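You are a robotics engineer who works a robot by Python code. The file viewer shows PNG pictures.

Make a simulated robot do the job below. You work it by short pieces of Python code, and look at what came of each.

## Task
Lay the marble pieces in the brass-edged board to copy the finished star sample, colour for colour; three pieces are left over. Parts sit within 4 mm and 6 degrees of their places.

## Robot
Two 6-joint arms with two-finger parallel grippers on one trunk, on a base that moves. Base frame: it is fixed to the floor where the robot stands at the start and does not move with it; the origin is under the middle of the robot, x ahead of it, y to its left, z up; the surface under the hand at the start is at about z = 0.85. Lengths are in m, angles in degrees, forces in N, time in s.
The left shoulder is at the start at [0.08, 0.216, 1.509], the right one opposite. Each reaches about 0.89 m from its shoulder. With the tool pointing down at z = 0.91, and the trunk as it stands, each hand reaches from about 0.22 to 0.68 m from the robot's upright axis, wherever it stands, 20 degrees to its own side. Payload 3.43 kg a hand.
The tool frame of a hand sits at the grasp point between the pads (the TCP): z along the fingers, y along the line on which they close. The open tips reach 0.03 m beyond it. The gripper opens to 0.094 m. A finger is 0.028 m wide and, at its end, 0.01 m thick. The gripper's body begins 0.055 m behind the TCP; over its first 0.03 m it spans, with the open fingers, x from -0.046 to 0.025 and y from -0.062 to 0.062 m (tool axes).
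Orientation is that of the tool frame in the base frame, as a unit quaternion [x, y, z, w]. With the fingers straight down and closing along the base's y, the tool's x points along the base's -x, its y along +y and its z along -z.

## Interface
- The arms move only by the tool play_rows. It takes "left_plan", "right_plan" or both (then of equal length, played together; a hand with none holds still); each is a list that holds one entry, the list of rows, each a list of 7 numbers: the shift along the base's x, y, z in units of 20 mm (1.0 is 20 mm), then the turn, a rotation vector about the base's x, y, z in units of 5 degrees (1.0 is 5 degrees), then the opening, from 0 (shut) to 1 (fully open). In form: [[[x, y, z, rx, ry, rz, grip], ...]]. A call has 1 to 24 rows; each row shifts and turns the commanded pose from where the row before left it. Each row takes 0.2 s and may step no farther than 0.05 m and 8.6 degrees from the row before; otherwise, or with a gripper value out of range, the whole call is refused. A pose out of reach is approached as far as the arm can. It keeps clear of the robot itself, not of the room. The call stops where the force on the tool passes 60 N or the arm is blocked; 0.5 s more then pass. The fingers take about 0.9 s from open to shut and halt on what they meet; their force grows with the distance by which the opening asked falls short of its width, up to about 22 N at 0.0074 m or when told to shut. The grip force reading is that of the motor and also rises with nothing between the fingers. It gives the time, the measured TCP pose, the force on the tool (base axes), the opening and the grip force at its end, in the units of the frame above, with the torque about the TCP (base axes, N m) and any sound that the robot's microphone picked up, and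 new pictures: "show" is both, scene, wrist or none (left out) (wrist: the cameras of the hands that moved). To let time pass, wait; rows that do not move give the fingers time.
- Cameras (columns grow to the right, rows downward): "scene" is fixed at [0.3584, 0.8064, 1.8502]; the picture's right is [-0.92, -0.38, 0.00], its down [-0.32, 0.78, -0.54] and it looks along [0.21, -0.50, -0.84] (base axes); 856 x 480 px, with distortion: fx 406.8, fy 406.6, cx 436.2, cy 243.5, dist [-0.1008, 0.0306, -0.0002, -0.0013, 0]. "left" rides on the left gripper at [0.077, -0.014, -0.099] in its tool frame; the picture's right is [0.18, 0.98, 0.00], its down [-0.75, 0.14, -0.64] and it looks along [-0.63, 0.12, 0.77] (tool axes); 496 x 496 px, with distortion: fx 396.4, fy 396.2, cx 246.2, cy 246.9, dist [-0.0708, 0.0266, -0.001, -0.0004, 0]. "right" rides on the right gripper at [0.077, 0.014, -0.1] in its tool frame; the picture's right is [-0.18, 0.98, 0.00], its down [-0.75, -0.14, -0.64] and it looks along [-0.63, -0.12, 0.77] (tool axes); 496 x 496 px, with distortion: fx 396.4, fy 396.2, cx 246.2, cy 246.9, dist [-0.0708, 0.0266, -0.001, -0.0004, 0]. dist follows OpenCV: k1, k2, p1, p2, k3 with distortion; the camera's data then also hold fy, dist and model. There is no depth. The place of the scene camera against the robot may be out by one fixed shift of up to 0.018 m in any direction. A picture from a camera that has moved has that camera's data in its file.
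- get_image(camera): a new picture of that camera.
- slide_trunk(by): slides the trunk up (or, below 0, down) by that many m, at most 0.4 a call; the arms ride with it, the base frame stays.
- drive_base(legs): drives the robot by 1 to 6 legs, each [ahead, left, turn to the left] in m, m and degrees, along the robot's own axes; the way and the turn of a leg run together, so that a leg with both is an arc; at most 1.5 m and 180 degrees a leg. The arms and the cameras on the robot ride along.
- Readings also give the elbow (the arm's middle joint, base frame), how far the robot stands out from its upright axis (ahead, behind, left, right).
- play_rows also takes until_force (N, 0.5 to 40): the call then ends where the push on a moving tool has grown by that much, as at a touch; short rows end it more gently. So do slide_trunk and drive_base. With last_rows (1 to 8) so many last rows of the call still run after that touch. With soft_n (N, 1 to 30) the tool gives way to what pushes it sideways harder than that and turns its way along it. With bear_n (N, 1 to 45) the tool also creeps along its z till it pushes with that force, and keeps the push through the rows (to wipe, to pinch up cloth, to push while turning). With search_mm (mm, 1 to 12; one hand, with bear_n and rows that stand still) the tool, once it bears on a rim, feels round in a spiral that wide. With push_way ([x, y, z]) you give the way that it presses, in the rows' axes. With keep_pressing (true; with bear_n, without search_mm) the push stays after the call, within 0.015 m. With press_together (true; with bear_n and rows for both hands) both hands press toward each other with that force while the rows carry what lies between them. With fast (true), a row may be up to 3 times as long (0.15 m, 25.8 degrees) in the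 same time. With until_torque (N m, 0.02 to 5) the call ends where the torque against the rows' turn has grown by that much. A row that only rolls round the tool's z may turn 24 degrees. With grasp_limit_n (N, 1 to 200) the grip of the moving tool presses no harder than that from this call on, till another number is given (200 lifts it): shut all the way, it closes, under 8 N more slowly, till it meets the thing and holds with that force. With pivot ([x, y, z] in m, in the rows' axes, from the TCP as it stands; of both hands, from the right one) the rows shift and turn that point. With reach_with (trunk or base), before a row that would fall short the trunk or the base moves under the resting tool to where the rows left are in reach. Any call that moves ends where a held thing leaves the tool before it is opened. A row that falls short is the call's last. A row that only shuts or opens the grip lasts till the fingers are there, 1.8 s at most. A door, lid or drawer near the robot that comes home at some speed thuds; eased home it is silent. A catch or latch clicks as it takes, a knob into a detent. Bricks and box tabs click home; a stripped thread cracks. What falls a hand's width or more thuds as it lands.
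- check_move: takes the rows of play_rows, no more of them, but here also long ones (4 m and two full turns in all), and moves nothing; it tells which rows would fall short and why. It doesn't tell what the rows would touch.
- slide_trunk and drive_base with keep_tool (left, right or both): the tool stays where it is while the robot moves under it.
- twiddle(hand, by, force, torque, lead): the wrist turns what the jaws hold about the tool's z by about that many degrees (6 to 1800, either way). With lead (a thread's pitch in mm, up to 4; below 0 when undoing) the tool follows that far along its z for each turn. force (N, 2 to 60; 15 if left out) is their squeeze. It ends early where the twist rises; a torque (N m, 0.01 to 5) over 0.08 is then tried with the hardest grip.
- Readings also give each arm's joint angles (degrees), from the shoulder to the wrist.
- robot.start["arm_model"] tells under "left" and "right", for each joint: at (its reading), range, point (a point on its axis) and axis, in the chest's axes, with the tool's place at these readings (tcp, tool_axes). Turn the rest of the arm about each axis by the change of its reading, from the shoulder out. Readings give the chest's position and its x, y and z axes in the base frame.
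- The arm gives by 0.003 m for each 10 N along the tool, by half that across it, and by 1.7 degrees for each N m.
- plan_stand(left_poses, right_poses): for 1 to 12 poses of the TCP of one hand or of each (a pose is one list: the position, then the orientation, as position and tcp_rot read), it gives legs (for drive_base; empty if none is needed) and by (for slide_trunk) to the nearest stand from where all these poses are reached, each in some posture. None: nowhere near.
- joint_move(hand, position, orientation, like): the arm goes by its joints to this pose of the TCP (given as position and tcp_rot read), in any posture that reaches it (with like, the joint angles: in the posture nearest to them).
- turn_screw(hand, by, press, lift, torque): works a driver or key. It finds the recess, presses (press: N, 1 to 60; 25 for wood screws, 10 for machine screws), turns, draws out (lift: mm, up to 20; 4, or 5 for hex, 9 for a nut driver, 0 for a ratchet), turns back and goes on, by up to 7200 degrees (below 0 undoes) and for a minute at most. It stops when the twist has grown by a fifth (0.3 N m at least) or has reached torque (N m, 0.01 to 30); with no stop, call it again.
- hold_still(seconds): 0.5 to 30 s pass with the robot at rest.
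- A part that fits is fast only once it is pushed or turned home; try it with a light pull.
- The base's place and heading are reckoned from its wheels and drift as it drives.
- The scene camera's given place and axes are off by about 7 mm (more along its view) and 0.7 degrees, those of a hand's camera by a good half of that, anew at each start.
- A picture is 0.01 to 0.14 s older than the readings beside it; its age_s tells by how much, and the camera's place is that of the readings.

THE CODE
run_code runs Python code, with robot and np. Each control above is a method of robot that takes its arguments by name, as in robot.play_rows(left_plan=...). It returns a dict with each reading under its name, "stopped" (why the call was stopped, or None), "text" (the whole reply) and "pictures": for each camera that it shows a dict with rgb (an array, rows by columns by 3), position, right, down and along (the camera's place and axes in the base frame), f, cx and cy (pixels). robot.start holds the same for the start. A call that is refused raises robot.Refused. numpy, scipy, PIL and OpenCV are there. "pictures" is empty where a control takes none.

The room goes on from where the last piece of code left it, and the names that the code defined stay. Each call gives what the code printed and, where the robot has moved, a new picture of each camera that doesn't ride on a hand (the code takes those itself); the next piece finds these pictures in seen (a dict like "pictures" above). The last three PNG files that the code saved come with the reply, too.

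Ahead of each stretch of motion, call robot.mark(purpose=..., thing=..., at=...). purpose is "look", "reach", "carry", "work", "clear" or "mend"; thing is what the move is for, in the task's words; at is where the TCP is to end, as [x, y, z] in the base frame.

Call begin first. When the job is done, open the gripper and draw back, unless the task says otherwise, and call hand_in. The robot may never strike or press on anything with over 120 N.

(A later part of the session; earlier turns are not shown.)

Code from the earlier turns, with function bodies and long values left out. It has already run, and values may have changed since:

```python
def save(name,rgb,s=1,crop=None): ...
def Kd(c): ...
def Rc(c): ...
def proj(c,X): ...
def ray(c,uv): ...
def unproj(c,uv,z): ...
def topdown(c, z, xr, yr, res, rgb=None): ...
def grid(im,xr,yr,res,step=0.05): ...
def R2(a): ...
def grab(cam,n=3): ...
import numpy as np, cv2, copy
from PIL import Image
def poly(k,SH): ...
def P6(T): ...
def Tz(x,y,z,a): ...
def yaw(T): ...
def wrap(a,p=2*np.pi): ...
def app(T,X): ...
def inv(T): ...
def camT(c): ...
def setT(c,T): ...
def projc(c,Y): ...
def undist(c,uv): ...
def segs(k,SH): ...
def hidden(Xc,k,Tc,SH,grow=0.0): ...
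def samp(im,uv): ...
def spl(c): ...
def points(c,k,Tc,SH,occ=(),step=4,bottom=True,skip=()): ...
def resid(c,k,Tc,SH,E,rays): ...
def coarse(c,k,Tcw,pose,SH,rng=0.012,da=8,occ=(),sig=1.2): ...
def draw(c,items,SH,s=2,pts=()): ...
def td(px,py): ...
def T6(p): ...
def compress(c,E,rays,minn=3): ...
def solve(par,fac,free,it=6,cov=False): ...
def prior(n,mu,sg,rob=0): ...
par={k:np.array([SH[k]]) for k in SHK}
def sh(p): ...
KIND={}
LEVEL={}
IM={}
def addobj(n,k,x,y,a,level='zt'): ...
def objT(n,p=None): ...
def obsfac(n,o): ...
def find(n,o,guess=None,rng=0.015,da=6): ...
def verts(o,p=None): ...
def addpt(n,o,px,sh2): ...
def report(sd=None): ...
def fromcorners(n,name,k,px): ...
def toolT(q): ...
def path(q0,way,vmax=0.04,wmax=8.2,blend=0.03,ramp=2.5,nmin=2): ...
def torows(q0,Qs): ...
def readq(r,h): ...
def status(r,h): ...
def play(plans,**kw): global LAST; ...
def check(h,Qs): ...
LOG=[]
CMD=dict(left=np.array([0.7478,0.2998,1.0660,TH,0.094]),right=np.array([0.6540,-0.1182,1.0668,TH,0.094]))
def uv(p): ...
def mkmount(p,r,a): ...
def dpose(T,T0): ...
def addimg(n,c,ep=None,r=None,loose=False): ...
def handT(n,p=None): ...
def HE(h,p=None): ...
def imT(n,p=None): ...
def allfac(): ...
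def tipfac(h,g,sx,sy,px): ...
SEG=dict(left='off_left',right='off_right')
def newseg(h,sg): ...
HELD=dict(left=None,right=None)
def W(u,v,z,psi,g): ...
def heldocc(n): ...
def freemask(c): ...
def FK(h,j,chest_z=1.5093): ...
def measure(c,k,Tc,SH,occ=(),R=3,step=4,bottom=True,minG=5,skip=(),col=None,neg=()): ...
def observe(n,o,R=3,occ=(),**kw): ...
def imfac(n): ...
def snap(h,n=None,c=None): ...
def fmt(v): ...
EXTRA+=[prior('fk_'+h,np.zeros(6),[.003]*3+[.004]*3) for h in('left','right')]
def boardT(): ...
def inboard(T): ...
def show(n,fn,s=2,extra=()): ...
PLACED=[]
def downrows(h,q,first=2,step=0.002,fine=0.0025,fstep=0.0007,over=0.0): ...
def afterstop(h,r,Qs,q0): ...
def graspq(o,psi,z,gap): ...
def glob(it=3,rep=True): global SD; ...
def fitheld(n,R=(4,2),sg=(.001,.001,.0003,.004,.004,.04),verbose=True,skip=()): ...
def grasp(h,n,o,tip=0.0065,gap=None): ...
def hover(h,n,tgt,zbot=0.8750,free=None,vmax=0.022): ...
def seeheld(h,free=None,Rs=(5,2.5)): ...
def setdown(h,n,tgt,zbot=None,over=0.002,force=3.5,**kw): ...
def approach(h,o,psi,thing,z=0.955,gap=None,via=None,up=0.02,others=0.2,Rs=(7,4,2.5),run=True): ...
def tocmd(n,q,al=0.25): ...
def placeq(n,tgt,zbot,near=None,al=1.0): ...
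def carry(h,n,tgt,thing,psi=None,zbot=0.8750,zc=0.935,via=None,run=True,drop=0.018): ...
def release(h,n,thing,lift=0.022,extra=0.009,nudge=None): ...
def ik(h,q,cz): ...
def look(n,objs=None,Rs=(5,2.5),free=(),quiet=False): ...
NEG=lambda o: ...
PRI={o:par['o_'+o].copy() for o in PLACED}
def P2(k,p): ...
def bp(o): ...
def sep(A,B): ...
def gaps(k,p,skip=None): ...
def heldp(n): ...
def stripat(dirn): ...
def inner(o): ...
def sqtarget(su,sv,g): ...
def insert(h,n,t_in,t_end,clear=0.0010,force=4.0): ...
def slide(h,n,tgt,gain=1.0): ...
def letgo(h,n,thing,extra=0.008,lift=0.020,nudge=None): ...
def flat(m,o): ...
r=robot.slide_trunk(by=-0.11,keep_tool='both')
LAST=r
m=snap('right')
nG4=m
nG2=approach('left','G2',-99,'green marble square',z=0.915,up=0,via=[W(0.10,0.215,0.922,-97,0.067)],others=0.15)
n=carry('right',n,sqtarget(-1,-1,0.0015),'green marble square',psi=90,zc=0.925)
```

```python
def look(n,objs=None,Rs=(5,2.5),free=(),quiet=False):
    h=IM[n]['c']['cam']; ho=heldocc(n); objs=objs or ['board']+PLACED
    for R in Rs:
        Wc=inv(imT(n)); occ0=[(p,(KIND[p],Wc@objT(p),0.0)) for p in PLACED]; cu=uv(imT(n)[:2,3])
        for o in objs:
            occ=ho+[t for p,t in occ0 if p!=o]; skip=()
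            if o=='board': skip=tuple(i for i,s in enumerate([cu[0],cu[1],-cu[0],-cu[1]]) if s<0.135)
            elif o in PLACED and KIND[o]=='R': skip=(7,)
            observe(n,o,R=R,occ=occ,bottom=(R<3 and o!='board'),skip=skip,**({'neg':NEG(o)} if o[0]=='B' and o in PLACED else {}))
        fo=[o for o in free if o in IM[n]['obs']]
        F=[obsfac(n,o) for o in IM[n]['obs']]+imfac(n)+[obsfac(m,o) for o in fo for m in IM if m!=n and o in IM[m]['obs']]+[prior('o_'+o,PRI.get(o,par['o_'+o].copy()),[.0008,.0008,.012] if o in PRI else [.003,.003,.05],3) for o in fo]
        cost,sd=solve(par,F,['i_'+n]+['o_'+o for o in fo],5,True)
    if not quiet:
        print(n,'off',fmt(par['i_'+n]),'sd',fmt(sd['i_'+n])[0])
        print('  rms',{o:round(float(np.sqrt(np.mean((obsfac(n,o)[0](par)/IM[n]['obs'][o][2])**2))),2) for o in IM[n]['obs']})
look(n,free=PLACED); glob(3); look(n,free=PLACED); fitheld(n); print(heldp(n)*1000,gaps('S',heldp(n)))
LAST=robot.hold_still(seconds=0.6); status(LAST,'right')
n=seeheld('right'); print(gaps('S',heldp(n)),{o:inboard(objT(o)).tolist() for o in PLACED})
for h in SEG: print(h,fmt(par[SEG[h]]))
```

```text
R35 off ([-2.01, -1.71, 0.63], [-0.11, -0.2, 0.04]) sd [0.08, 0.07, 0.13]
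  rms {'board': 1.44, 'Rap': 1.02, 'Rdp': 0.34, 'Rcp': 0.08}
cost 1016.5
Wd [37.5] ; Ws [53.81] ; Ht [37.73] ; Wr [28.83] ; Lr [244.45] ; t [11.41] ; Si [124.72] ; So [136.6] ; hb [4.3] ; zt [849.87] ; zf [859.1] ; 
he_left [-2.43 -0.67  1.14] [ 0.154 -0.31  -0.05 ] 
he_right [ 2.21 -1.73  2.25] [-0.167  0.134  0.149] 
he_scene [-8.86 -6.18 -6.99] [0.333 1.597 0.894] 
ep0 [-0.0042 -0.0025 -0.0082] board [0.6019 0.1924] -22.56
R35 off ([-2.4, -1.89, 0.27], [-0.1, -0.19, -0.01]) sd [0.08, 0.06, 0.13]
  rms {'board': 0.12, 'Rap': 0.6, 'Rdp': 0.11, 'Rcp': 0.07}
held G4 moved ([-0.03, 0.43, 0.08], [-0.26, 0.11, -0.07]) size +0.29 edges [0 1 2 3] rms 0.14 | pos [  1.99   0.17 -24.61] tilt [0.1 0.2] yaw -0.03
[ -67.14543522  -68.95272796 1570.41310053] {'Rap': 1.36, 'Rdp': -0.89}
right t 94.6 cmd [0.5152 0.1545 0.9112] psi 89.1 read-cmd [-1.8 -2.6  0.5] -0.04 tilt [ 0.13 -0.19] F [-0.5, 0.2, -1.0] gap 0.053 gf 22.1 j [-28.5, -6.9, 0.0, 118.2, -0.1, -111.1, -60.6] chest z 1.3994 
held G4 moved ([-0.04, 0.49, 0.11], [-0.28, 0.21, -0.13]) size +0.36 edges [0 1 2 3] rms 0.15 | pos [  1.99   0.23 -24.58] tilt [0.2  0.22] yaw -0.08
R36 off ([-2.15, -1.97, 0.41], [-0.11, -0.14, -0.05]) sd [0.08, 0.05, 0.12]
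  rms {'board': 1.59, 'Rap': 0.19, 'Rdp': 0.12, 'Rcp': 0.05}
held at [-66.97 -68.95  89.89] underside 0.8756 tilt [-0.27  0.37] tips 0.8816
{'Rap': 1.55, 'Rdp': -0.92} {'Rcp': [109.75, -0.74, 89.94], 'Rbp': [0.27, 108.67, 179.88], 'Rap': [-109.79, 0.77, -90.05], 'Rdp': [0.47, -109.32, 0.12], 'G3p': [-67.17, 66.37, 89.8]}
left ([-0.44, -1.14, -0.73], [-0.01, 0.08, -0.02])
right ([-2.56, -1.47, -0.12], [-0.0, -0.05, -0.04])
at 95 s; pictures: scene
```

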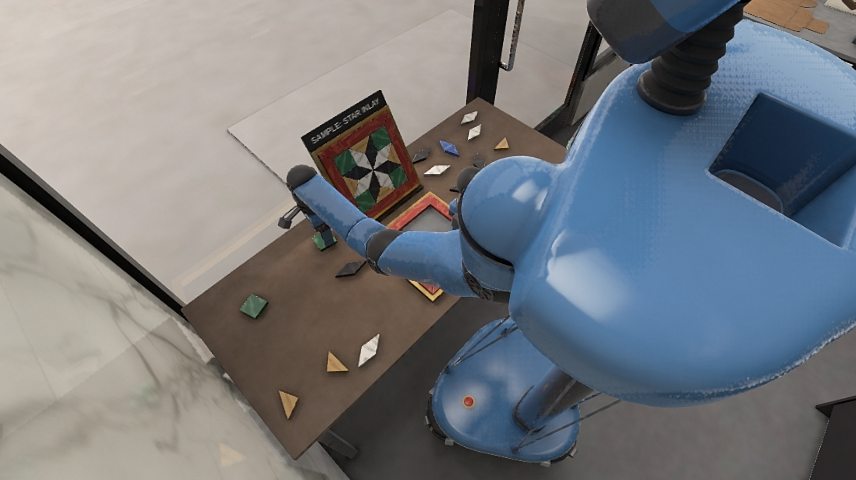

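```python
EXTRA.append((lambda p:(p['zf']-p['zt']-0.0100)/0.00003,['zf','zt'],0))
glob(4)
for m in [n,'L31']:
    for o in IM[m]['obs']: print(m,o,IM[m]['obs'][o][0][::2],(obsfac(m,o)[0](par)/IM[m]['obs'][o][2]).round(2).reshape(-1,2).tolist())
look(n,free=PLACED); fitheld(n); print(heldp(n)*1000,gaps('S',heldp(n)),{o:inboard(objT(o)).tolist() for o in PLACED})
im=draw(IM[n]['c'],[(KIND[o],inv(imT(n))@objT(o)) for o in IM[n]['obs']],sh(par),5,[v[3] for v in IM[n]['obs'].values()]); Image.fromarray(im[:900,900:2300]).save('r.png')
```

```text
cost 1030.3
Wd [37.5] ; Ws [53.79] ; Ht [37.72] ; Wr [28.76] ; Lr [244.37] ; t [11.45] ; Si [124.65] ; So [136.52] ; hb [4.13] ; zt [849.61] ; zf [859.59] ; 
he_left [-2.31 -0.53  1.13] [ 0.172 -0.345 -0.07 ] 
he_right [ 2.2  -1.66  2.37] [-0.163  0.137  0.167] 
he_scene [-8.84 -6.49 -7.04] [0.32  1.595 0.878] 
ep0 [-0.0042 -0.0025 -0.0082] board [0.6019 0.1924] -22.55
R36 board [3 6 7] [[0.12, 0.08], [-0.08, -0.05], [-2.74, -2.71]]
R36 Rap [0 3 4] [[-0.15, -0.2], [0.04, 0.04], [0.19, 0.22]]
R36 Rdp [1 2 3] [[-0.22, -0.02], [-0.02, 0.04], [-0.06, -0.11]]
R36 Rcp [5] [[-0.06, 0.03]]
L31 board [1 5 6] [[-0.12, 0.0], [0.09, 0.27], [-0.59, -0.17]]
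L31 Rbp [0 1 3] [[-0.26, -0.41], [-0.09, -0.05], [-0.15, -0.15]]
L31 Rap [1 2 3] [[0.89, -0.48], [-0.23, -0.18], [0.2, 0.26]]
L31 G3p [0 1 2 3] [[0.01, 0.02], [-0.1, -0.17], [-0.02, -0.02], [-0.21, -0.14]]
L31 Rcp [1 5] [[-0.07, -0.08], [-0.0, -0.04]]
R36 off ([-2.22, -1.99, 0.68], [-0.12, -0.16, -0.05]) sd [0.08, 0.05, 0.12]
  rms {'board': 1.57, 'Rap': 0.17, 'Rdp': 0.11, 'Rcp': 0.05}
held G4 moved ([0.05, 0.48, 0.11], [-0.27, 0.21, -0.14]) size +0.36 edges [0 1 2 3] rms 0.15 | pos [  2.08   0.22 -24.58] tilt [0.2  0.22] yaw -0.09
[ -66.94056747  -68.87288307 1568.39348526] {'Rap': 1.54, 'Rdp': -0.82} {'Rcp': [109.49, -0.8, 89.95], 'Rbp': [0.39, 108.64, 179.87], 'Rap': [-109.71, 0.79, -90.07], 'Rdp': [0.53, -109.33, 0.09], 'G3p': [-67.06, 66.37, 89.8]}
at 95 s; pictures: r.png
```

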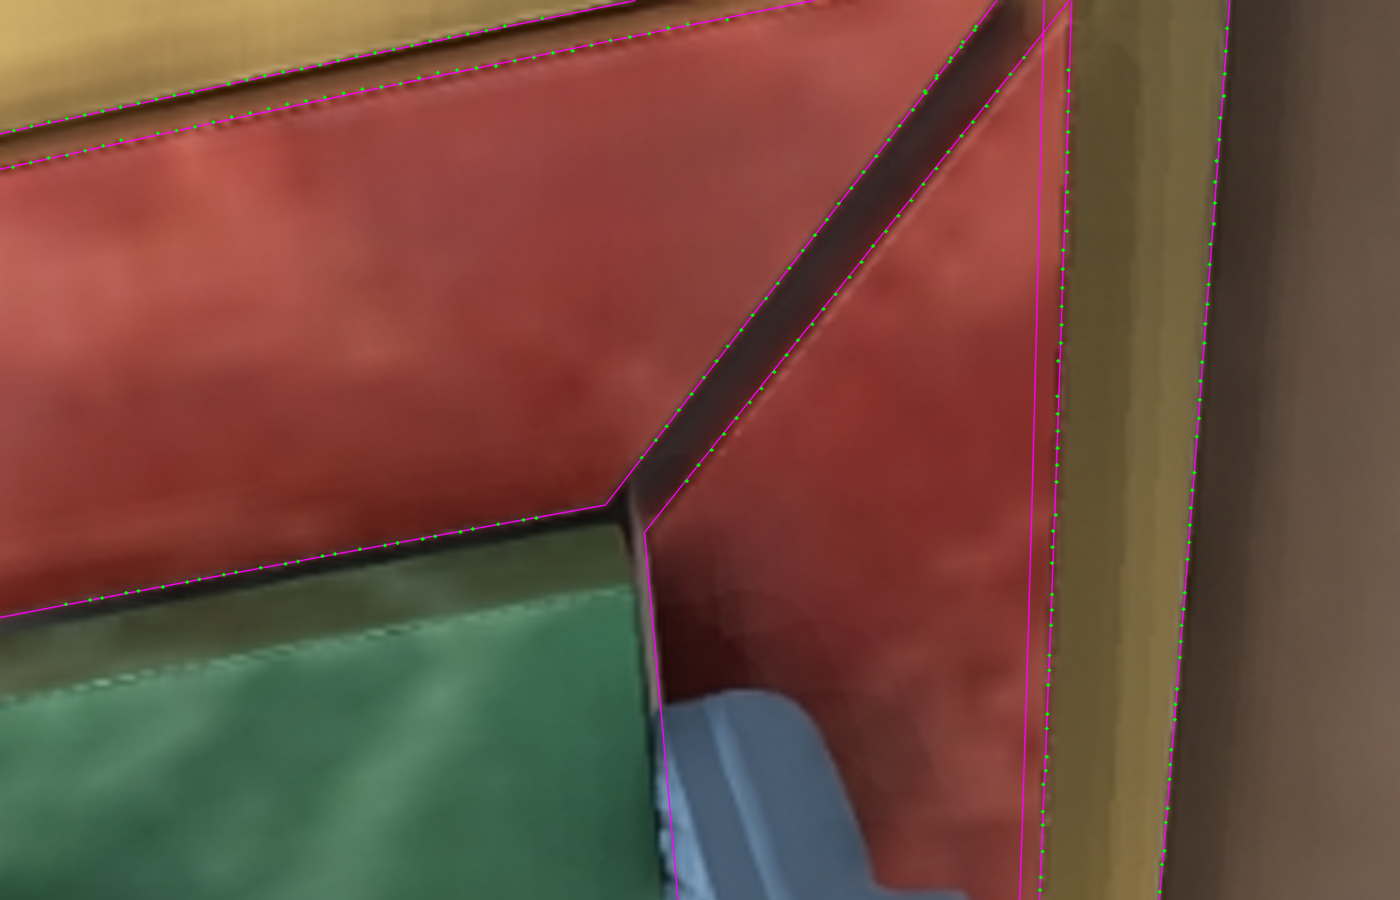

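```python
src_=open('lib5.py').read()
def look(n,objs=None,Rs=(5,2.5),free=(),quiet=False):
    h=IM[n]['c']['cam']; ho=heldocc(n); objs=objs or ['board']+PLACED
    for R in Rs:
        Wc=inv(imT(n)); occ0=[(p,(KIND[p],Wc@objT(p),0.0)) for p in PLACED]; cu=uv(imT(n)[:2,3])
        for o in objs:
            occ=ho+[t for p,t in occ0 if p!=o]; skip=()
            if o=='board': skip=tuple(i if s<0.135 else i+4 for i,s in enumerate([cu[0],cu[1],-cu[0],-cu[1]]))
            elif o in PLACED and KIND[o]=='R': skip=(7,)
            observe(n,o,R=R,occ=occ,bottom=(R<3 and o!='board'),skip=skip,**({'neg':NEG(o)} if o[0]=='B' and o in PLACED else {}))
        fo=[o for o in free if o in IM[n]['obs']]
        F=[obsfac(n,o) for o in IM[n]['obs']]+imfac(n)+[obsfac(m,o) for o in fo for m in IM if m!=n and o in IM[m]['obs']]+[prior('o_'+o,PRI.get(o,par['o_'+o].copy()),[.0008,.0008,.012] if o in PRI else [.003,.003,.05],3) for o in fo]
        cost,sd=solve(par,F,['i_'+n]+['o_'+o for o in fo],5,True)
    if not quiet:
        print(n,'off',fmt(par['i_'+n]),'sd',fmt(sd['i_'+n])[0])
        print('  rms',{o:round(float(np.sqrt(np.mean((obsfac(n,o)[0](par)/IM[n]['obs'][o][2])**2))),2) for o in IM[n]['obs']})
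look(n,free=PLACED)
def insert(h,n,t_in,t_end,clear=0.0013,force=4.0):
    top=par['zf'][0]+par['t'][0]; Th=HELD[h][1]; depth=0.03-Th[2,3]
    zend=top+clear+depth-par['t'][0]
    qa=placeq(n,t_in,top+0.0018); qb=placeq(n,t_in,top-0.002); qc=placeq(n,t_end,zend); c=CMD[h].copy()
    print('step mm (u,v,z)',(R2(-par['o_board'][2])@(qa-c)[:2]*1000).round(2),round((qa-c)[2]*1000,2),'deg %.2f'%np.degrees(qa[3]-c[3]),'underside to %.4f'%zend)
    if qa[2]>c[2]-0.0004: qa[2]=c[2]-0.0004
    L=lambda a,b,m:[a+(b-a)*(i+1)/m for i in range(m)]
    big=np.linalg.norm((qa-c)[:2])>0.0008 or abs(qa[3]-c[3])>0.008
    Qs=np.array(L(c,qa,3 if big else 2)+L(qa,qb,3)+L(qb,qc,3))
    r=play({h:Qs},until_force=force)
    if r['stopped']: afterstop(h,r,Qs,c)
    m=seeheld(h); print('gaps',gaps(KIND[HELD[h][0]],heldp(m))); return m
n=insert('right',n,sqtarget(-1,-1,0.0015),sqtarget(-1,-1,0.0005)); show(n,'r.png')
```

```text
R36 off ([-2.23, -1.98, 0.66], [-0.11, -0.16, -0.04]) sd [0.08, 0.05, 0.12]
  rms {'board': 0.07, 'Rap': 0.17, 'Rdp': 0.1, 'Rcp': 0.05}
step mm (u,v,z) [-0.05  2.2 ] -2.97 deg 0.15 underside to 0.8663
right t 96.7 cmd [0.5147 0.156  0.9017] psi 89.2 read-cmd [-1.1  0.6 -1.1] -0.19 tilt [ 0.13 -0.19] F [0.8, 1.2, 0.4] gap 0.053 gf 22.0 j [-29.1, -7.4, 0.0, 116.8, -0.1, -109.2, -60.0] chest z 1.3994 
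  >> right joints allow a turn about the tool's z of: [230.0, -110.0]
held G4 moved ([0.07, 0.09, -0.09], [-0.11, -0.27, -0.01]) size -0.11 edges [0 1 2 3] rms 0.20 | pos [  2.1   -0.16 -24.78] tilt [-0.28  0.05] yaw 0.04
R37 off ([-2.63, -0.37, -0.1], [-0.1, -0.15, -0.15]) sd [0.06, 0.06, 0.18]
  rms {'board': 0.11, 'Rap': 0.35, 'Rdp': 0.21}
held at [-68.61 -66.31  90.05] underside 0.8654 tilt [-0.31 -0.14] tips 0.8716
gaps {'Rap': -0.16, 'Rdp': 1.84}
at 97 s; pictures: scene, r.png
```

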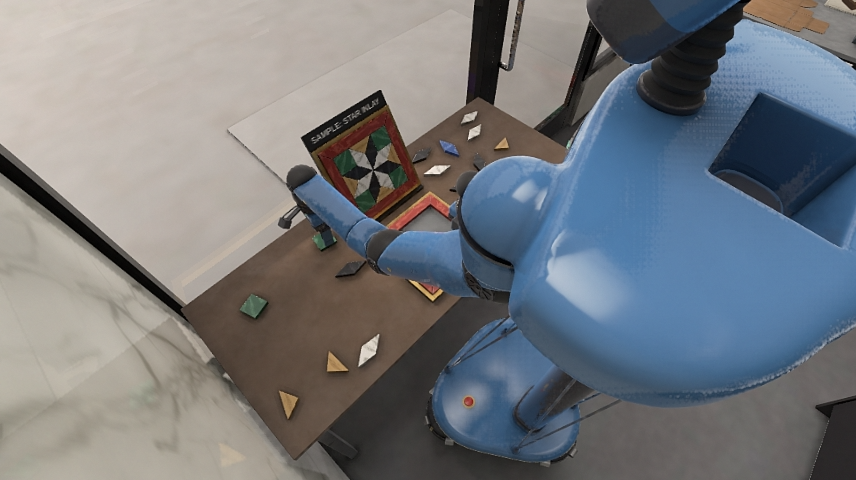

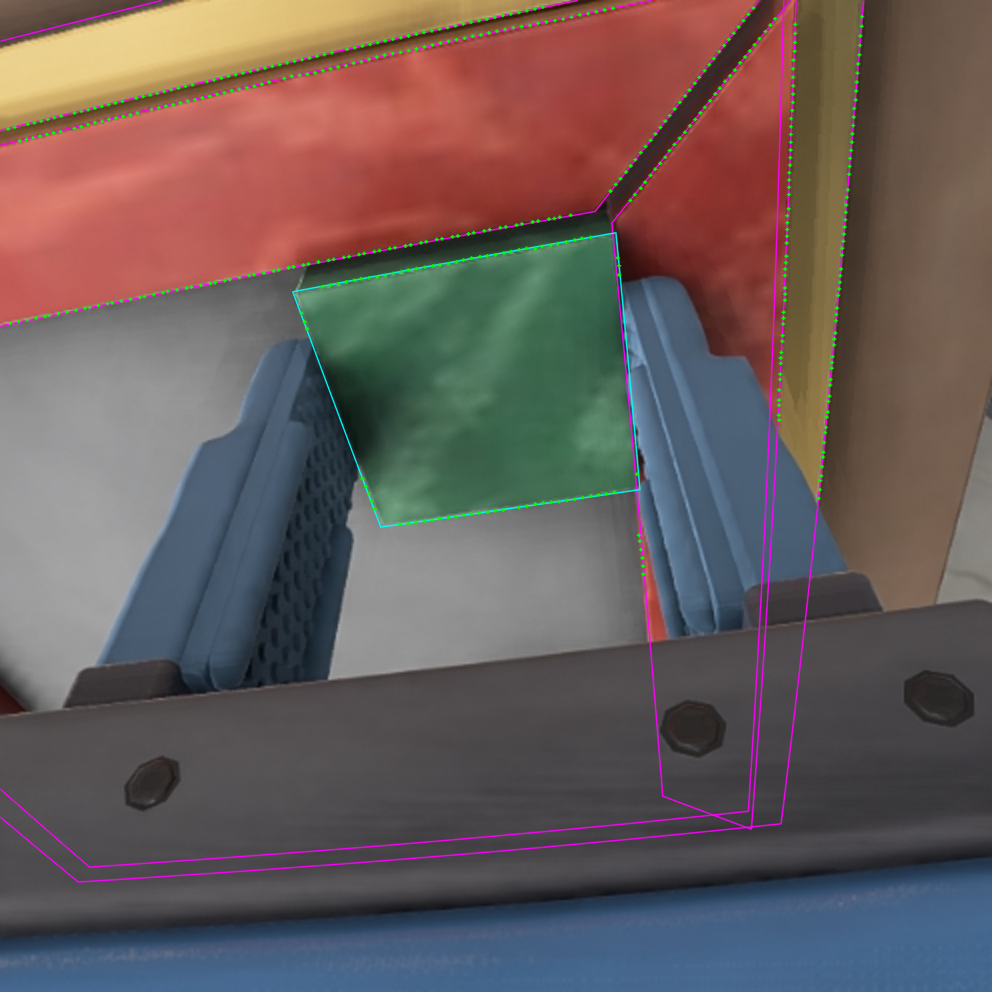

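```python
JI=[0,1,3,4,5,6]
def IKj(h,T,j0,cz):
    j=np.array(j0,float)
    for _ in range(6):
        T0=FK(h,j,cz); e=dpose(T,T0); J=np.array([dpose(FK(h,j+np.eye(7)[i]*0.01,cz),T0)/0.01 for i in JI]).T
        d=np.linalg.solve(J,e); j[JI]+=d
        if np.abs(d).max()<1e-4: break
    return j,J
np.set_printoptions(suppress=True,linewidth=200)
for hh in ('left','right'):
    prev=None
    for m,I in IM.items():
        if I['c']['cam']!=hh or 'fk' not in I or m in('L1','R1'): continue
        L=[l for l in LOG if l[0]==hh and np.allclose(l[1][:2],I['c']['cmd'][:2],atol=1e-7)]
        L=min(L,key=lambda l:abs(l[1][2]-I['c']['cmd'][2])); cz=L[5][2]
        jc,J=IKj(hh,toolT(I['c']['cmd']),L[4],cz)
        e=np.linalg.solve(J,par['i_'+m]-par[I['seg']]); er=np.array(L[4])[JI]-jc[JI]
        print(m,'dq',None if prev is None else (jc-prev)[JI].round(1),'e_vis',e.round(2),'e_read',er.round(2)); prev=jc
```

```text
L2 dq None e_vis [ 0.02  0.12 -0.24  0.03  0.06  0.1 ] e_read [-0.04 -0.    0.19  0.   -0.16  0.07]
L3 dq [  0.6   4.7 -21.6  -0.   16.8  -0.7] e_vis [-0.07  0.08 -0.15  0.03  0.07  0.12] e_read [-0.07 -0.05  0.34  0.   -0.27  0.23]
L5 dq [ 0.1 -0.6  2.3  0.  -1.7 -0.1] e_vis [-0.02 -0.02  0.1   0.   -0.11  0.14] e_read [-0.03 -0.18  0.62  0.   -0.43  0.27]
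L6 dq [-38.8  -6.2  20.6   0.  -14.4 129.4] e_vis [-0.19  0.44 -0.85 -0.22  0.36  0.22] e_read [-0.27  0.35 -0.57 -0.31  0.14  0.33]
L7 dq [  0.8   3.5 -12.4  -0.    8.9  -0.7] e_vis [-0.13  0.17 -0.15 -0.24 -0.1   0.11] e_read [-0.19 -0.02  0.4  -0.31 -0.47  0.23]
L8 dq [-0.   0.9 -3.1 -0.   2.2 -0.1] e_vis [-0.01  0.25 -0.44 -0.07  0.13 -0.03] e_read [-0.06  0.    0.16 -0.11 -0.25  0.08]
L9 dq [ 46.9 -11.9  28.2  -0.  -16.3  42.6] e_vis [ 0.12  0.18 -0.22  0.07 -0.16 -0.07] e_read [ 0.17  0.15  0.13  0.   -0.46 -0.09]
L10 dq [  0.    1.5 -14.5  -0.   13.1  -0.1] e_vis [-0.03  0.08 -0.07  0.01 -0.23  0.05] e_read [ 0.02 -0.03  0.47  0.   -0.62  0.03]
L11 dq [ -38.4  -15.4   33.     0.   -17.5 -141.1] e_vis [-0.15  0.03 -0.04 -0.23  0.08  0.03] e_read [-0.18  0.01  0.21 -0.21 -0.1   0.12]
L12 dq [ 0.   0.1 -9.  -0.   8.9 -0.1] e_vis [-0.15 -0.1   0.28 -0.24 -0.08  0.16] e_read [-0.1  -0.15  0.56 -0.31 -0.3   0.17]
L13 dq [-0.   0.4 -3.8 -0.   3.3  0.1] e_vis [-0.23 -0.13  0.37 -0.2  -0.14  0.19] e_read [-0.19 -0.19  0.72 -0.21 -0.4   0.18]
L14 dq [ 55.   14.2  -6.7  -0.   -7.5 -54.1] e_vis [ 0.12  0.27 -0.43  0.25  0.24 -0.1 ] e_read [ 0.19  0.24 -0.19  0.31  0.07 -0.1 ]
L15 dq [  0.2   1.4 -14.4  -0.   13.   -0.3] e_vis [ 0.07  0.01 -0.25  0.22  0.35 -0.03] e_read [ 0.14 -0.06  0.    0.31  0.18 -0.04]
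L16 dq [-81.2 -22.6  31.3   0.   -8.8  -9.8] e_vis [ 0.14 -0.18  0.12  0.16  0.2  -0.26] e_read [ 0.2  -0.21  0.39  0.19  0.03 -0.34]
L17 dq [-0.1  0.4 -2.9 -0.   2.6  0.3] e_vis [ 0.22 -0.07  0.04  0.12  0.08 -0.44] e_read [ 0.29 -0.18  0.44  0.19 -0.14 -0.51]
L18 dq [ 43.1  -5.2   8.4  -0.   -3.2 -69.7] e_vis [ 0.08  0.04 -0.03  0.16 -0.2  -0.1 ] e_read [ 0.08  0.04  0.2   0.2  -0.42 -0.1 ]
L26 dq [ 0.2  0.5 -5.4 -0.   4.9 -0.1] e_vis [-0.13 -0.02 -0.01 -0.01 -0.01  0.04] e_read [-0.13 -0.07  0.21 -0.   -0.13  0.04]
L27 dq [-29.    3.9   0.8   0.   -4.7  55.2] e_vis [-0.03 -0.32  0.38  0.05 -0.05 -0.03] e_read [-0.05 -0.29  0.43  0.09 -0.12 -0.02]
L28 dq [ 0.2  0.2 -1.9 -0.   1.7 -0.4] e_vis [-0.03  0.01 -0.    0.05 -0.13  0.15] e_read [-0.03 -0.02  0.05  0.09 -0.11  0.15]
L29 dq [ 0.  -0.3  0.3 -0.   0.  -0. ] e_vis [-0.11 -0.03 -0.01  0.05  0.    0.21] e_read [-0.04 -0.06  0.09  0.09 -0.12  0.28]
L30 dq [ 0.  -0.3  3.9  0.  -3.6  0. ] e_vis [ 0.04 -0.09  0.06  0.08 -0.05  0.09] e_read [ 0.06 -0.18  0.13  0.09 -0.03  0.18]
L31 dq [0. 0. 0. 0. 0. 0.] e_vis [ 0.08 -0.05  0.21  0.05 -0.13  0.08] e_read [ 0.06 -0.18  0.13  0.09 -0.03  0.18]
L33 dq [ 28.3  46.2 -46.4  -0.    0.2 -36.8] e_vis [-0.06  0.04 -0.24 -0.06  0.17 -0.12] e_read [-0.04  0.05 -0.41 -0.1   0.27 -0.18]
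R19 dq None e_vis [-0.12  0.11 -0.14  0.06  0.03  0.1 ] e_read [ 0.01 -0.07  0.27  0.01 -0.2  -0.07]
R20 dq [  3.2  28.8 -55.3  -0.   26.5  -6.4] e_vis [ 0.02 -0.   -0.12  0.04  0.13 -0.06] e_read [ 0.02 -0.11  0.26  0.01 -0.15 -0.1 ]
R21 dq [ -0.1   6.3 -24.   -0.   17.7   0.1] e_vis [ 0.05  0.32 -0.51  0.12  0.13 -0.18] e_read [ 0.09 -0.22  0.86  0.11 -0.73 -0.2 ]
R22 dq [-47.3 -40.   70.9   0.  -30.9  50.4] e_vis [-0.15 -0.11  0.14 -0.21 -0.12  0.08] e_read [-0.32 -0.22  0.58 -0.21 -0.44  0.25]
R23 dq [-13.4   2.9 -11.7   0.    8.8  13.3] e_vis [-0.14  0.05  0.11 -0.17 -0.28  0.22] e_read [-0.25 -0.12  0.55 -0.21 -0.62  0.38]
R24 dq [-0.   0.2 -2.9 -0.   2.7 -0.1] e_vis [ 0.03 -0.06  0.09 -0.01 -0.01  0.03] e_read [-0.02 -0.27  0.58 -0.01 -0.3   0.07]
R25 dq [  53.5   10.9  -10.1   -0.    -0.8 -106.4] e_vis [ 0.21 -0.03  0.01  0.11 -0.16 -0.17] e_read [ 0.35 -0.19  0.55  0.1  -0.56 -0.34]
R32 dq [0. 0. 0. 0. 0. 0.] e_vis [-0.07  0.11 -0.13  0.01 -0.16  0.11] e_read [ 0.35 -0.19  0.55  0.1  -0.56 -0.34]
R34 dq [ -0.2   0.1  14.7   0.  -14.8   0.2] e_vis [ 0.08 -0.11 -0.05 -0.07  0.16 -0.08] e_read [ 0.4  -0.27  0.08  0.    0.3  -0.33]
R35 dq [-64.6 -16.9  23.9   0.   -7.   27.5] e_vis [-0.01 -0.05  0.13 -0.09  0.04 -0.06] e_read [-0.05 -0.47  0.38 -0.12  0.3  -0.06]
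R36 dq [0. 0. 0. 0. 0. 0.] e_vis [ 0.01  0.02  0.09 -0.09 -0.03 -0.06] e_read [-0.05 -0.47  0.38 -0.12  0.3  -0.06]
R37 dq [-0.3 -0.4 -1.3  0.   1.8  0.1] e_vis [-0.29 -0.04  0.   -0.08  0.1   0.36] e_read [-0.26 -0.45  0.32 -0.12  0.34  0.39]
at 97 s; pictures: none, as the robot has not moved
```

```python
n=letgo('right',n,'green marble square',nudge=(0.0001,-0.0015,0)); show(n,'r.png'); print({o:inboard(objT(o)).tolist() for o in PLACED})
```

```text
right t 98.4 cmd [0.5142 0.1546 0.9217] psi 89.2 read-cmd [-2.1 -1.1 -0.1] -0.35 tilt [ 0.06 -0.1 ] F [0.3, -0.4, 0.3] gap 0.0623 gf 0.1 j [-28.7, -6.6, 0.0, 119.7, 0.0, -113.1, -60.3] chest z 1.3994 
  >> right joints allow a turn about the tool's z of: [230.0, -110.0]
R38 off ([-2.28, -0.85, 0.22], [-0.06, -0.15, -0.27]) sd [0.08, 0.04, 0.11]
  rms {'board': 0.22, 'Rcp': 0.69, 'Rap': 1.23, 'Rdp': 0.2, 'G4p': 0.63, 'G3p': 0.15}
G4p at [-68.08 -67.51  90.03] moved [0.44 0.3 ] gaps {'Rap': 0.37, 'Rdp': 0.62}
free fit G4p ([-0.64, -0.05, 1.35], [-0.31, 1.15, -0.17]) edges [0 1 2 3]
{'Rcp': [109.46, -0.82, 89.98], 'Rbp': [0.39, 108.64, 179.87], 'Rap': [-109.69, 0.78, -90.06], 'Rdp': [0.48, -109.32, 0.11], 'G3p': [-67.06, 66.38, 89.8], 'G4p': [-68.08, -67.51, 90.03]}
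at 98 s; pictures: scene, r.png
```

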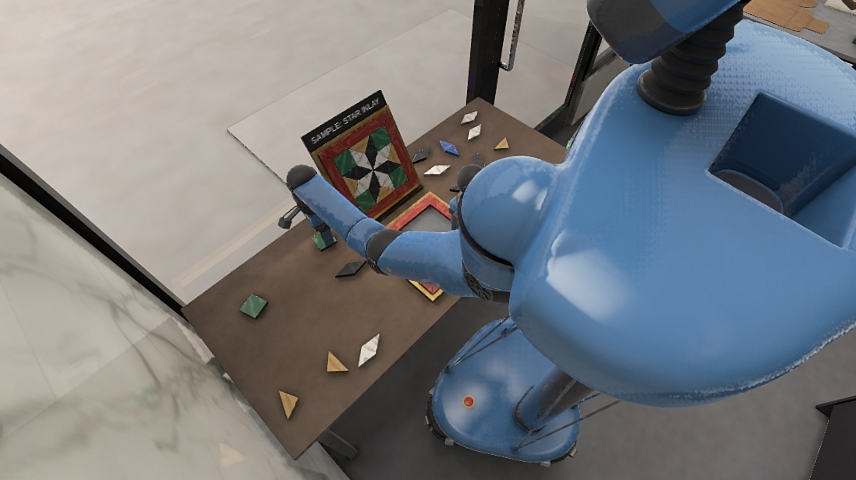

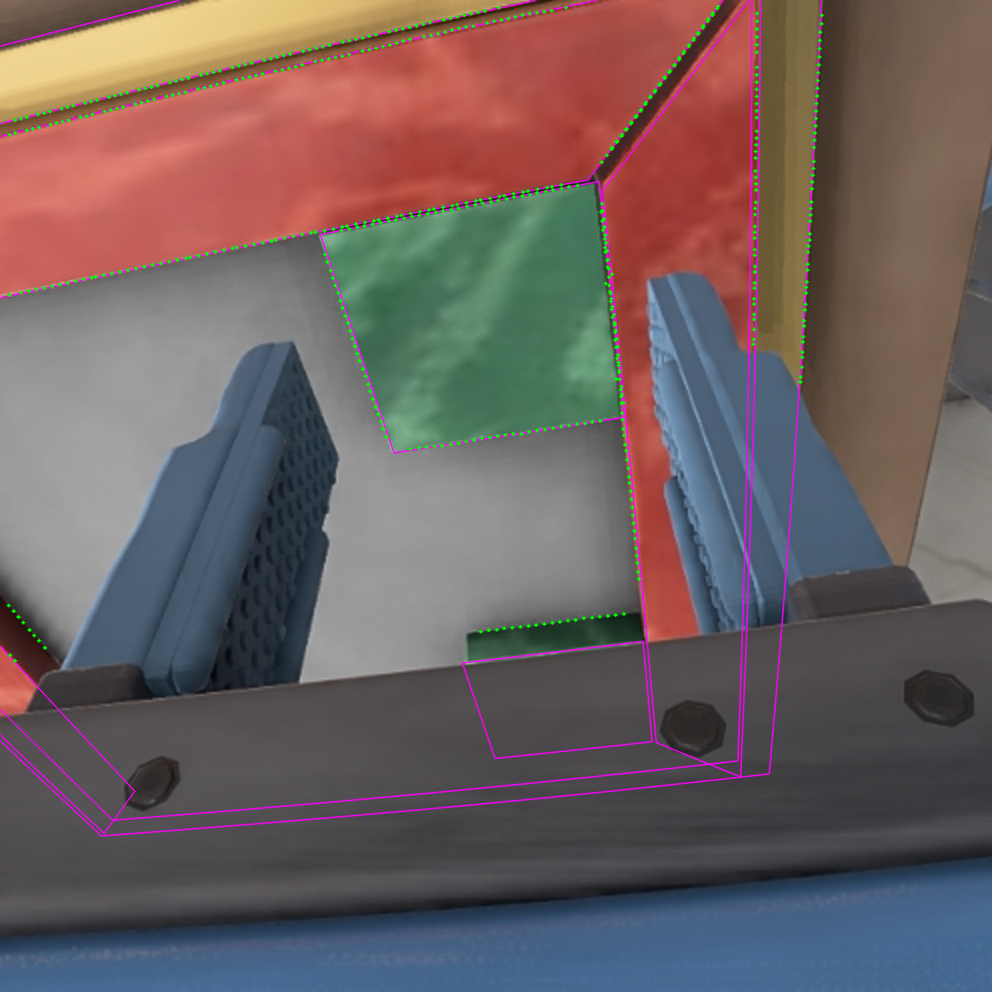

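```python
def moved(o,keep=()):
    """o has shifted: its older sightings go to a frozen twin"""
    global EXTRA
    tw=o+'_%d'%len(par); KIND[tw]=KIND[o];LEVEL[tw]=LEVEL[o];par['o_'+tw]=par['o_'+o].copy()
    for m in IM:
        if m not in keep and o in IM[m]['obs']: IM[m]['obs'][tw]=IM[m]['obs'].pop(o)
    EXTRA=[f for f in EXTRA if f[1]!=['o_'+o]]; PRI[o]=par['o_'+o].copy()
    EXTRA+=[prior('o_'+o,PRI[o],[.0008,.0008,.006],3),prior('o_'+tw,PRI[o],[.0008,.0008,.006],3)]
moved('Rap',[n]); look(n,free=PLACED,Rs=(6,4,2.5)); flat(n,'G4p'); print({o:inboard(objT(o)).tolist() for o in PLACED}); print(gaps('S',bp('G4p'),'G4p'))
save('r.png',IM[n]['c']['rgb'],5,(140,0,400,240)); show(n,'l.png')
```

```text
R38 off ([-2.03, -0.96, 0.53], [-0.11, -0.1, -0.26]) sd [0.08, 0.05, 0.1]
  rms {'board': 0.11, 'Rap': 0.2, 'Rdp': 0.12, 'G4p': 0.21, 'Rcp': 0.2, 'G3p': 0.3}
free fit G4p ([0.32, -0.06, -0.68], [-0.1, -0.43, -0.03]) edges [0 1 2 3]
{'Rcp': [109.47, -0.82, 89.97], 'Rbp': [0.39, 108.64, 179.87], 'Rap': [-108.88, -0.21, -90.12], 'Rdp': [0.51, -109.32, 0.11], 'G3p': [-67.06, 66.38, 89.8], 'G4p': [-67.06, -67.43, 89.97]}
{'Rap': 0.64, 'Rdp': 0.67}
at 98 s; pictures: r.png, l.png
```

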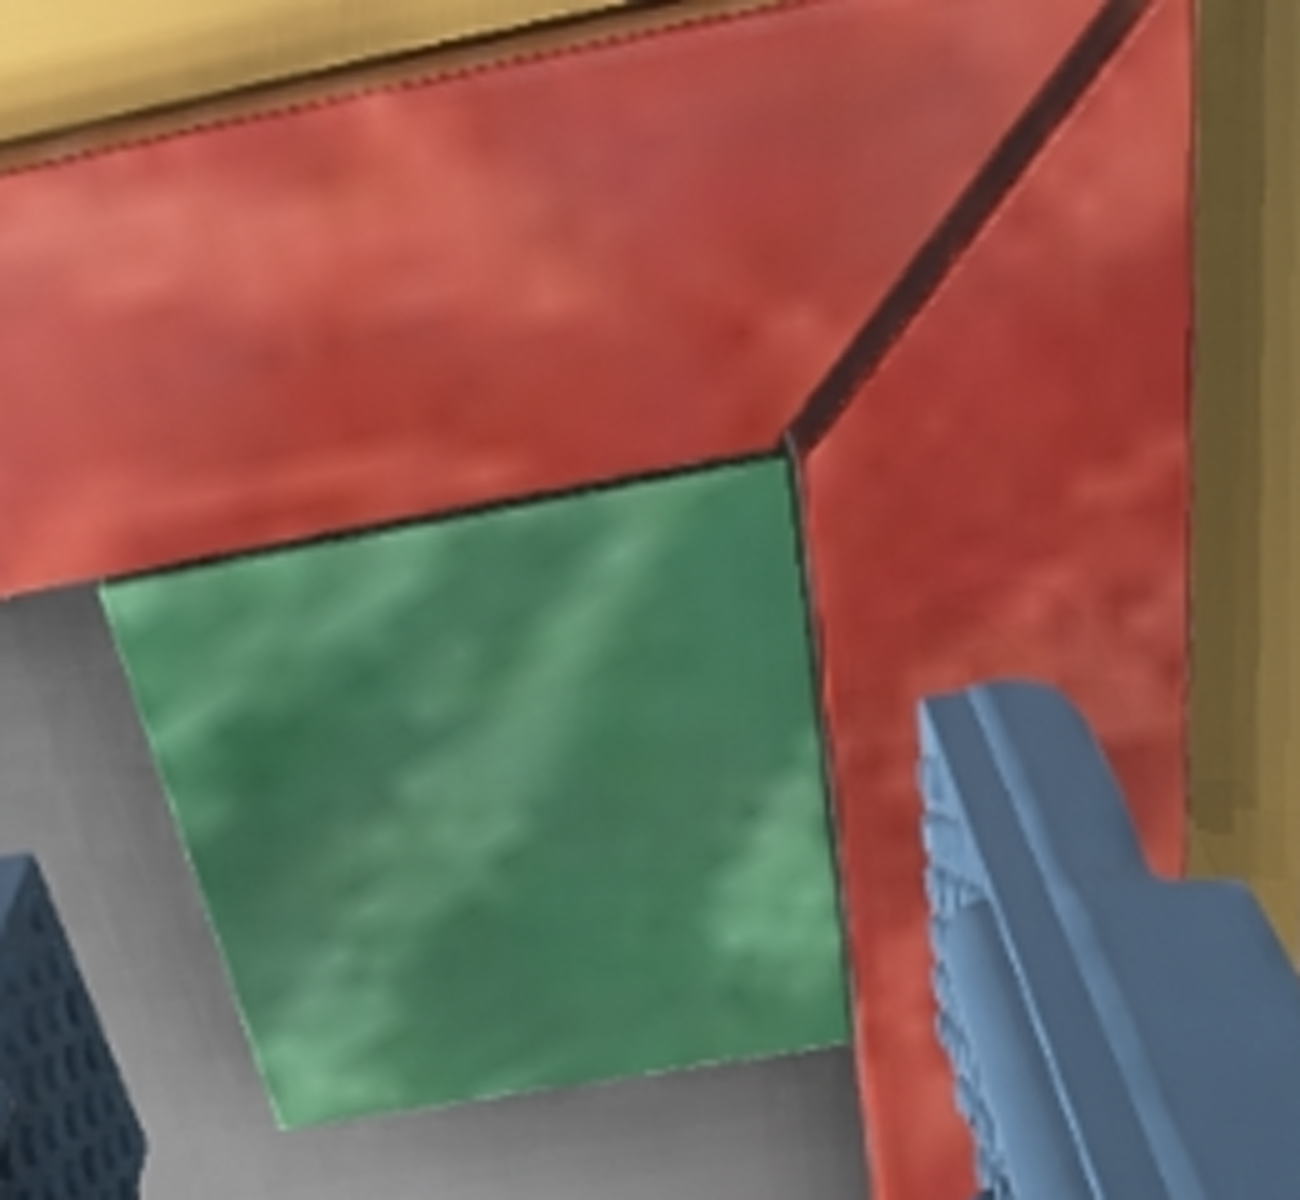

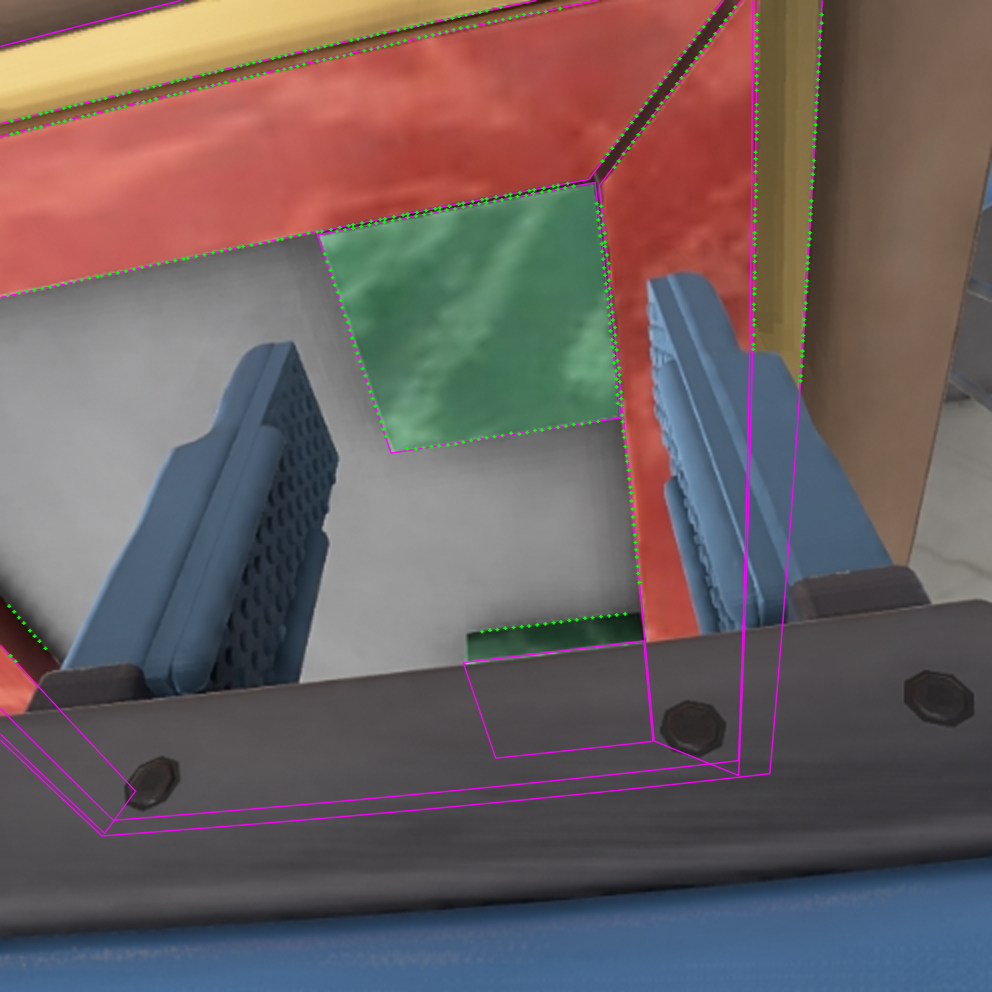

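```python
nY4=approach('right','Y4',95,'yellow marble triangle',z=0.915,up=0,others=0.15,via=[W(0.0,-0.25,0.925,92,0.055)]); show(nY4,'r.png')
robot.mark(purpose='reach',thing='green marble square',at=[*par['o_G2'][:2].tolist(),0.8875])
n=grasp('left',nG2,'G2',tip=0.0077)
assert abs(LAST['left_finger_gap']-0.0534)<0.001
n=carry('left',n,sqtarget(1,1,0.002),'green marble square',psi=-90,zc=0.925,via=[W(0.115,0.20,0.925,-96,0)]); print(gaps('S',heldp(n)),{o:inboard(objT(o)).tolist() for o in PLACED}); show(n,'l.png')
```

```text
13 rows; psi 95.7; every row is in reach
right t 101.5 cmd [ 0.5094 -0.2827  0.915 ] psi 94.8 read-cmd [-2.3 -2.1  1.2] -0.15 tilt [ 0.07 -0.09] F [0.2, 0.7, 0.9] gap 0.0534 gf 0.0 j [32.1, 23.8, 0.0, 79.5, 0.1, -103.3, -126.9] chest z 1.3994 
  >> right joints allow a turn about the tool's z of: [290.0, -40.0]
R39 off ([-2.81, -1.21, 0.74], [-0.01, -0.04, -0.02]) sd [0.06, 0.09, 0.13]
  rms {'Y4': 0.25, 'W4': 0.11, 'B5': 0.15}
left t 103.8 cmd [0.9012 0.2995 0.8882] psi -100.0 read-cmd [-0.4  0.3 -1.2] -0.25 tilt [-0.16  0.04] F [0.3, -0.1, 0.0] gap 0.0534 gf 21.7 j [-0.8, 39.1, 0.0, 48.5, -0.1, -87.7, -99.4] chest z 1.3994 
  >> left joints allow a turn about the tool's z of: [70.0, -270.0]
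L40 off ([-0.06, -0.32, -1.96], [0.08, 0.09, -0.2]) sd [0.42, 0.42, 0.42]
  rms {}
held G2 moved ([-0.07, 0.51, -0.13], [0.27, -0.08, 0.35]) size -0.12 edges [0 1 2 3] rms 0.16 | pos [  0.49   0.19 -25.35] tilt [ 0.25 -0.2 ] yaw 90.49
12 rows; psi -90.4; every row is in reach
left t 106.5 cmd [0.6885 0.2289 0.9125] psi -91.3 read-cmd [-0.3 -0.5 -1.8] -0.08 tilt [-0.29  0.22] F [0.2, -0.5, -0.6] gap 0.0534 gf 22.3 j [-21.0, 12.6, 0.0, 95.1, -0.1, -107.9, -70.2] chest z 1.3994 
  >> left joints allow a turn about the tool's z of: [100.0, -240.0]
held G2 moved ([-0.04, 0.66, -0.16], [-0.21, 0.07, -0.02]) size -0.17 edges [0 1 2 3] rms 0.25 | pos [  0.34   0.22 -25.38] tilt [-0.23 -0.06] yaw 90.12
L41 off ([-1.65, -1.0, -1.12], [0.18, 0.11, 0.09]) sd [0.09, 0.08, 0.17]
  rms {'board': 0.21, 'Rcp': 0.22, 'Rbp': 0.23}
held at [64.99 65.09 -0.15] underside 0.8745 tilt [0.14 0.05] tips 0.8814
{'Rcp': 3.15, 'Rbp': 2.17} {'Rcp': [109.47, -0.87, 89.99], 'Rbp': [0.47, 108.67, 179.91], 'Rap': [-108.88, -0.21, -90.12], 'Rdp': [0.51, -109.32, 0.11], 'G3p': [-67.06, 66.38, 89.8], 'G4p': [-67.06, -67.43, 89.97]}
at 107 s; pictures: scene, r.png, l.png
```

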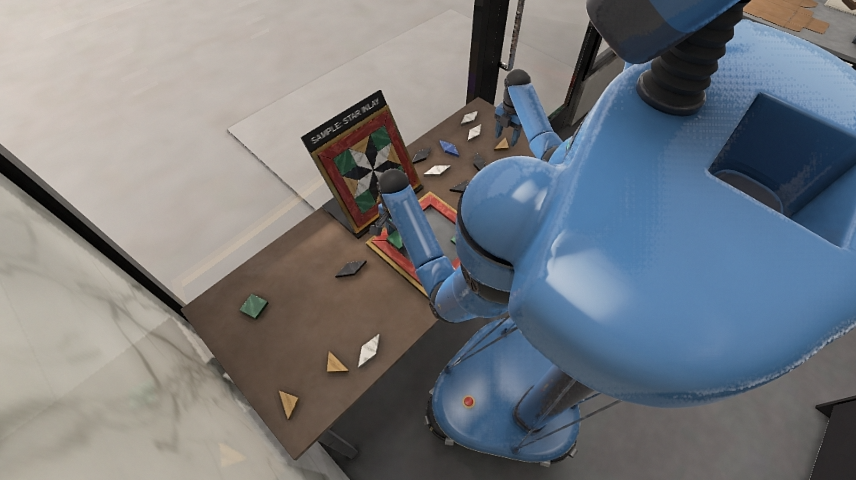

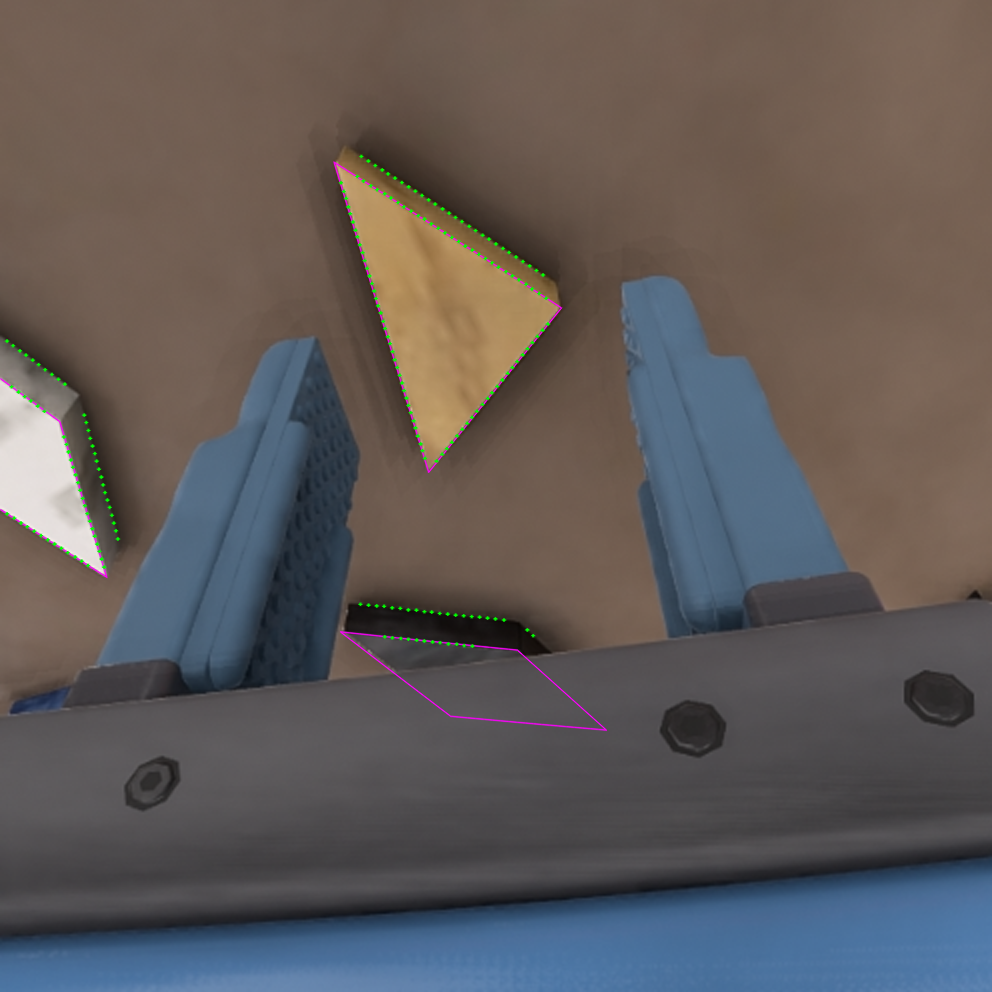

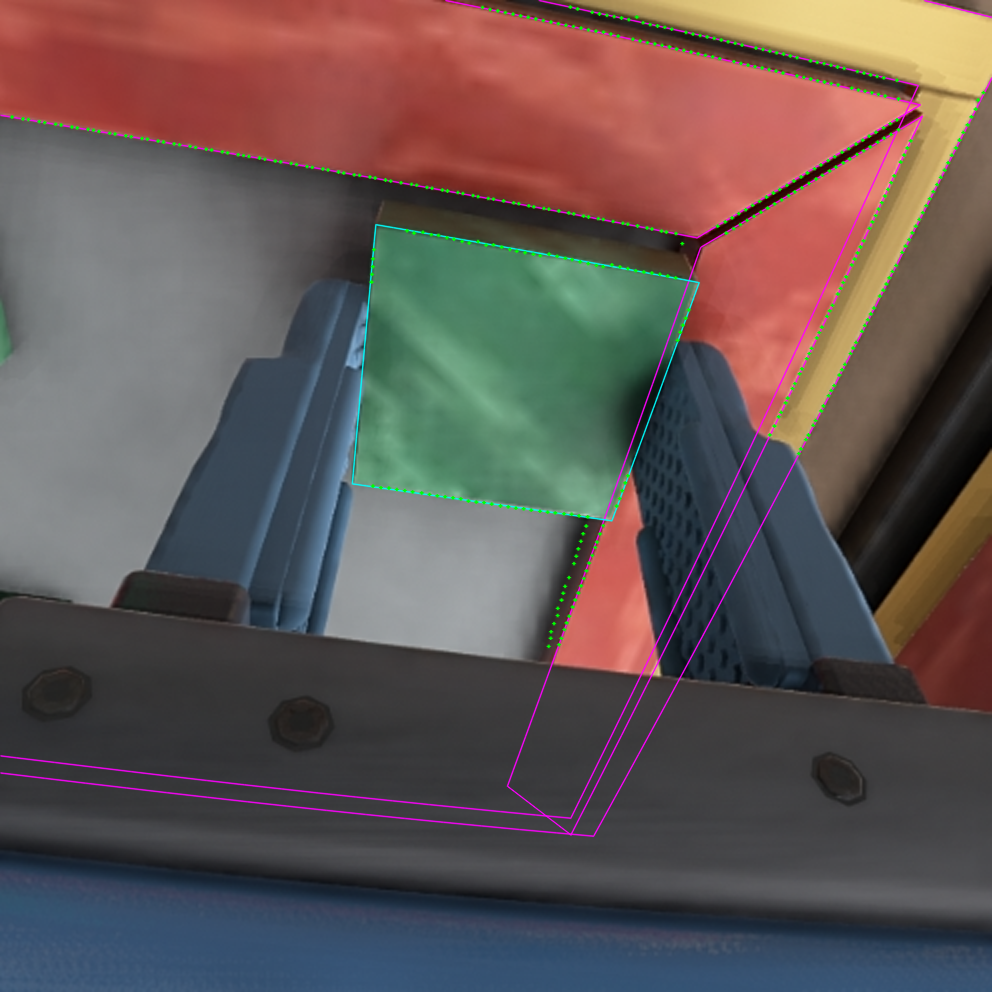

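```python
n=insert('left',n,sqtarget(1,1,0.0018),sqtarget(1,1,0.0004),clear=0.0021); show(n,'l.png')
```

```text
step mm (u,v,z) [1.41 0.4 ] -1.71 deg 0.10 underside to 0.8663
left t 108.7 cmd [0.6918 0.2294 0.9043] psi -91.2 read-cmd [-1.5 -2.9 -0.7] -0.18 tilt [-0.29  0.22] F [0.8, 0.7, -1.4] gap 0.0534 gf 22.4 j [-20.6, 12.8, 0.0, 93.5, -0.1, -106.5, -70.7] chest z 1.3994 
  >> left joints allow a turn about the tool's z of: [100.0, -240.0]
held G2 moved ([-0.09, 0.8, -0.12], [-0.28, 0.1, -0.07]) size -0.07 edges [0 1 2 3] rms 0.15 | pos [  0.2    0.17 -25.34] tilt [-0.31 -0.02] yaw 90.07
L42 off ([-1.22, -1.17, -0.25], [0.19, 0.11, -0.01]) sd [0.08, 0.08, 0.18]
  rms {'board': 0.81, 'Rcp': 0.29, 'Rbp': 0.15}
held at [68.21 67.04 -0.2 ] underside 0.8672 tilt [0.21 0.11] tips 0.8740
gaps {'Rcp': -0.04, 'Rbp': 0.23}
at 109 s; pictures: scene, l.png
```

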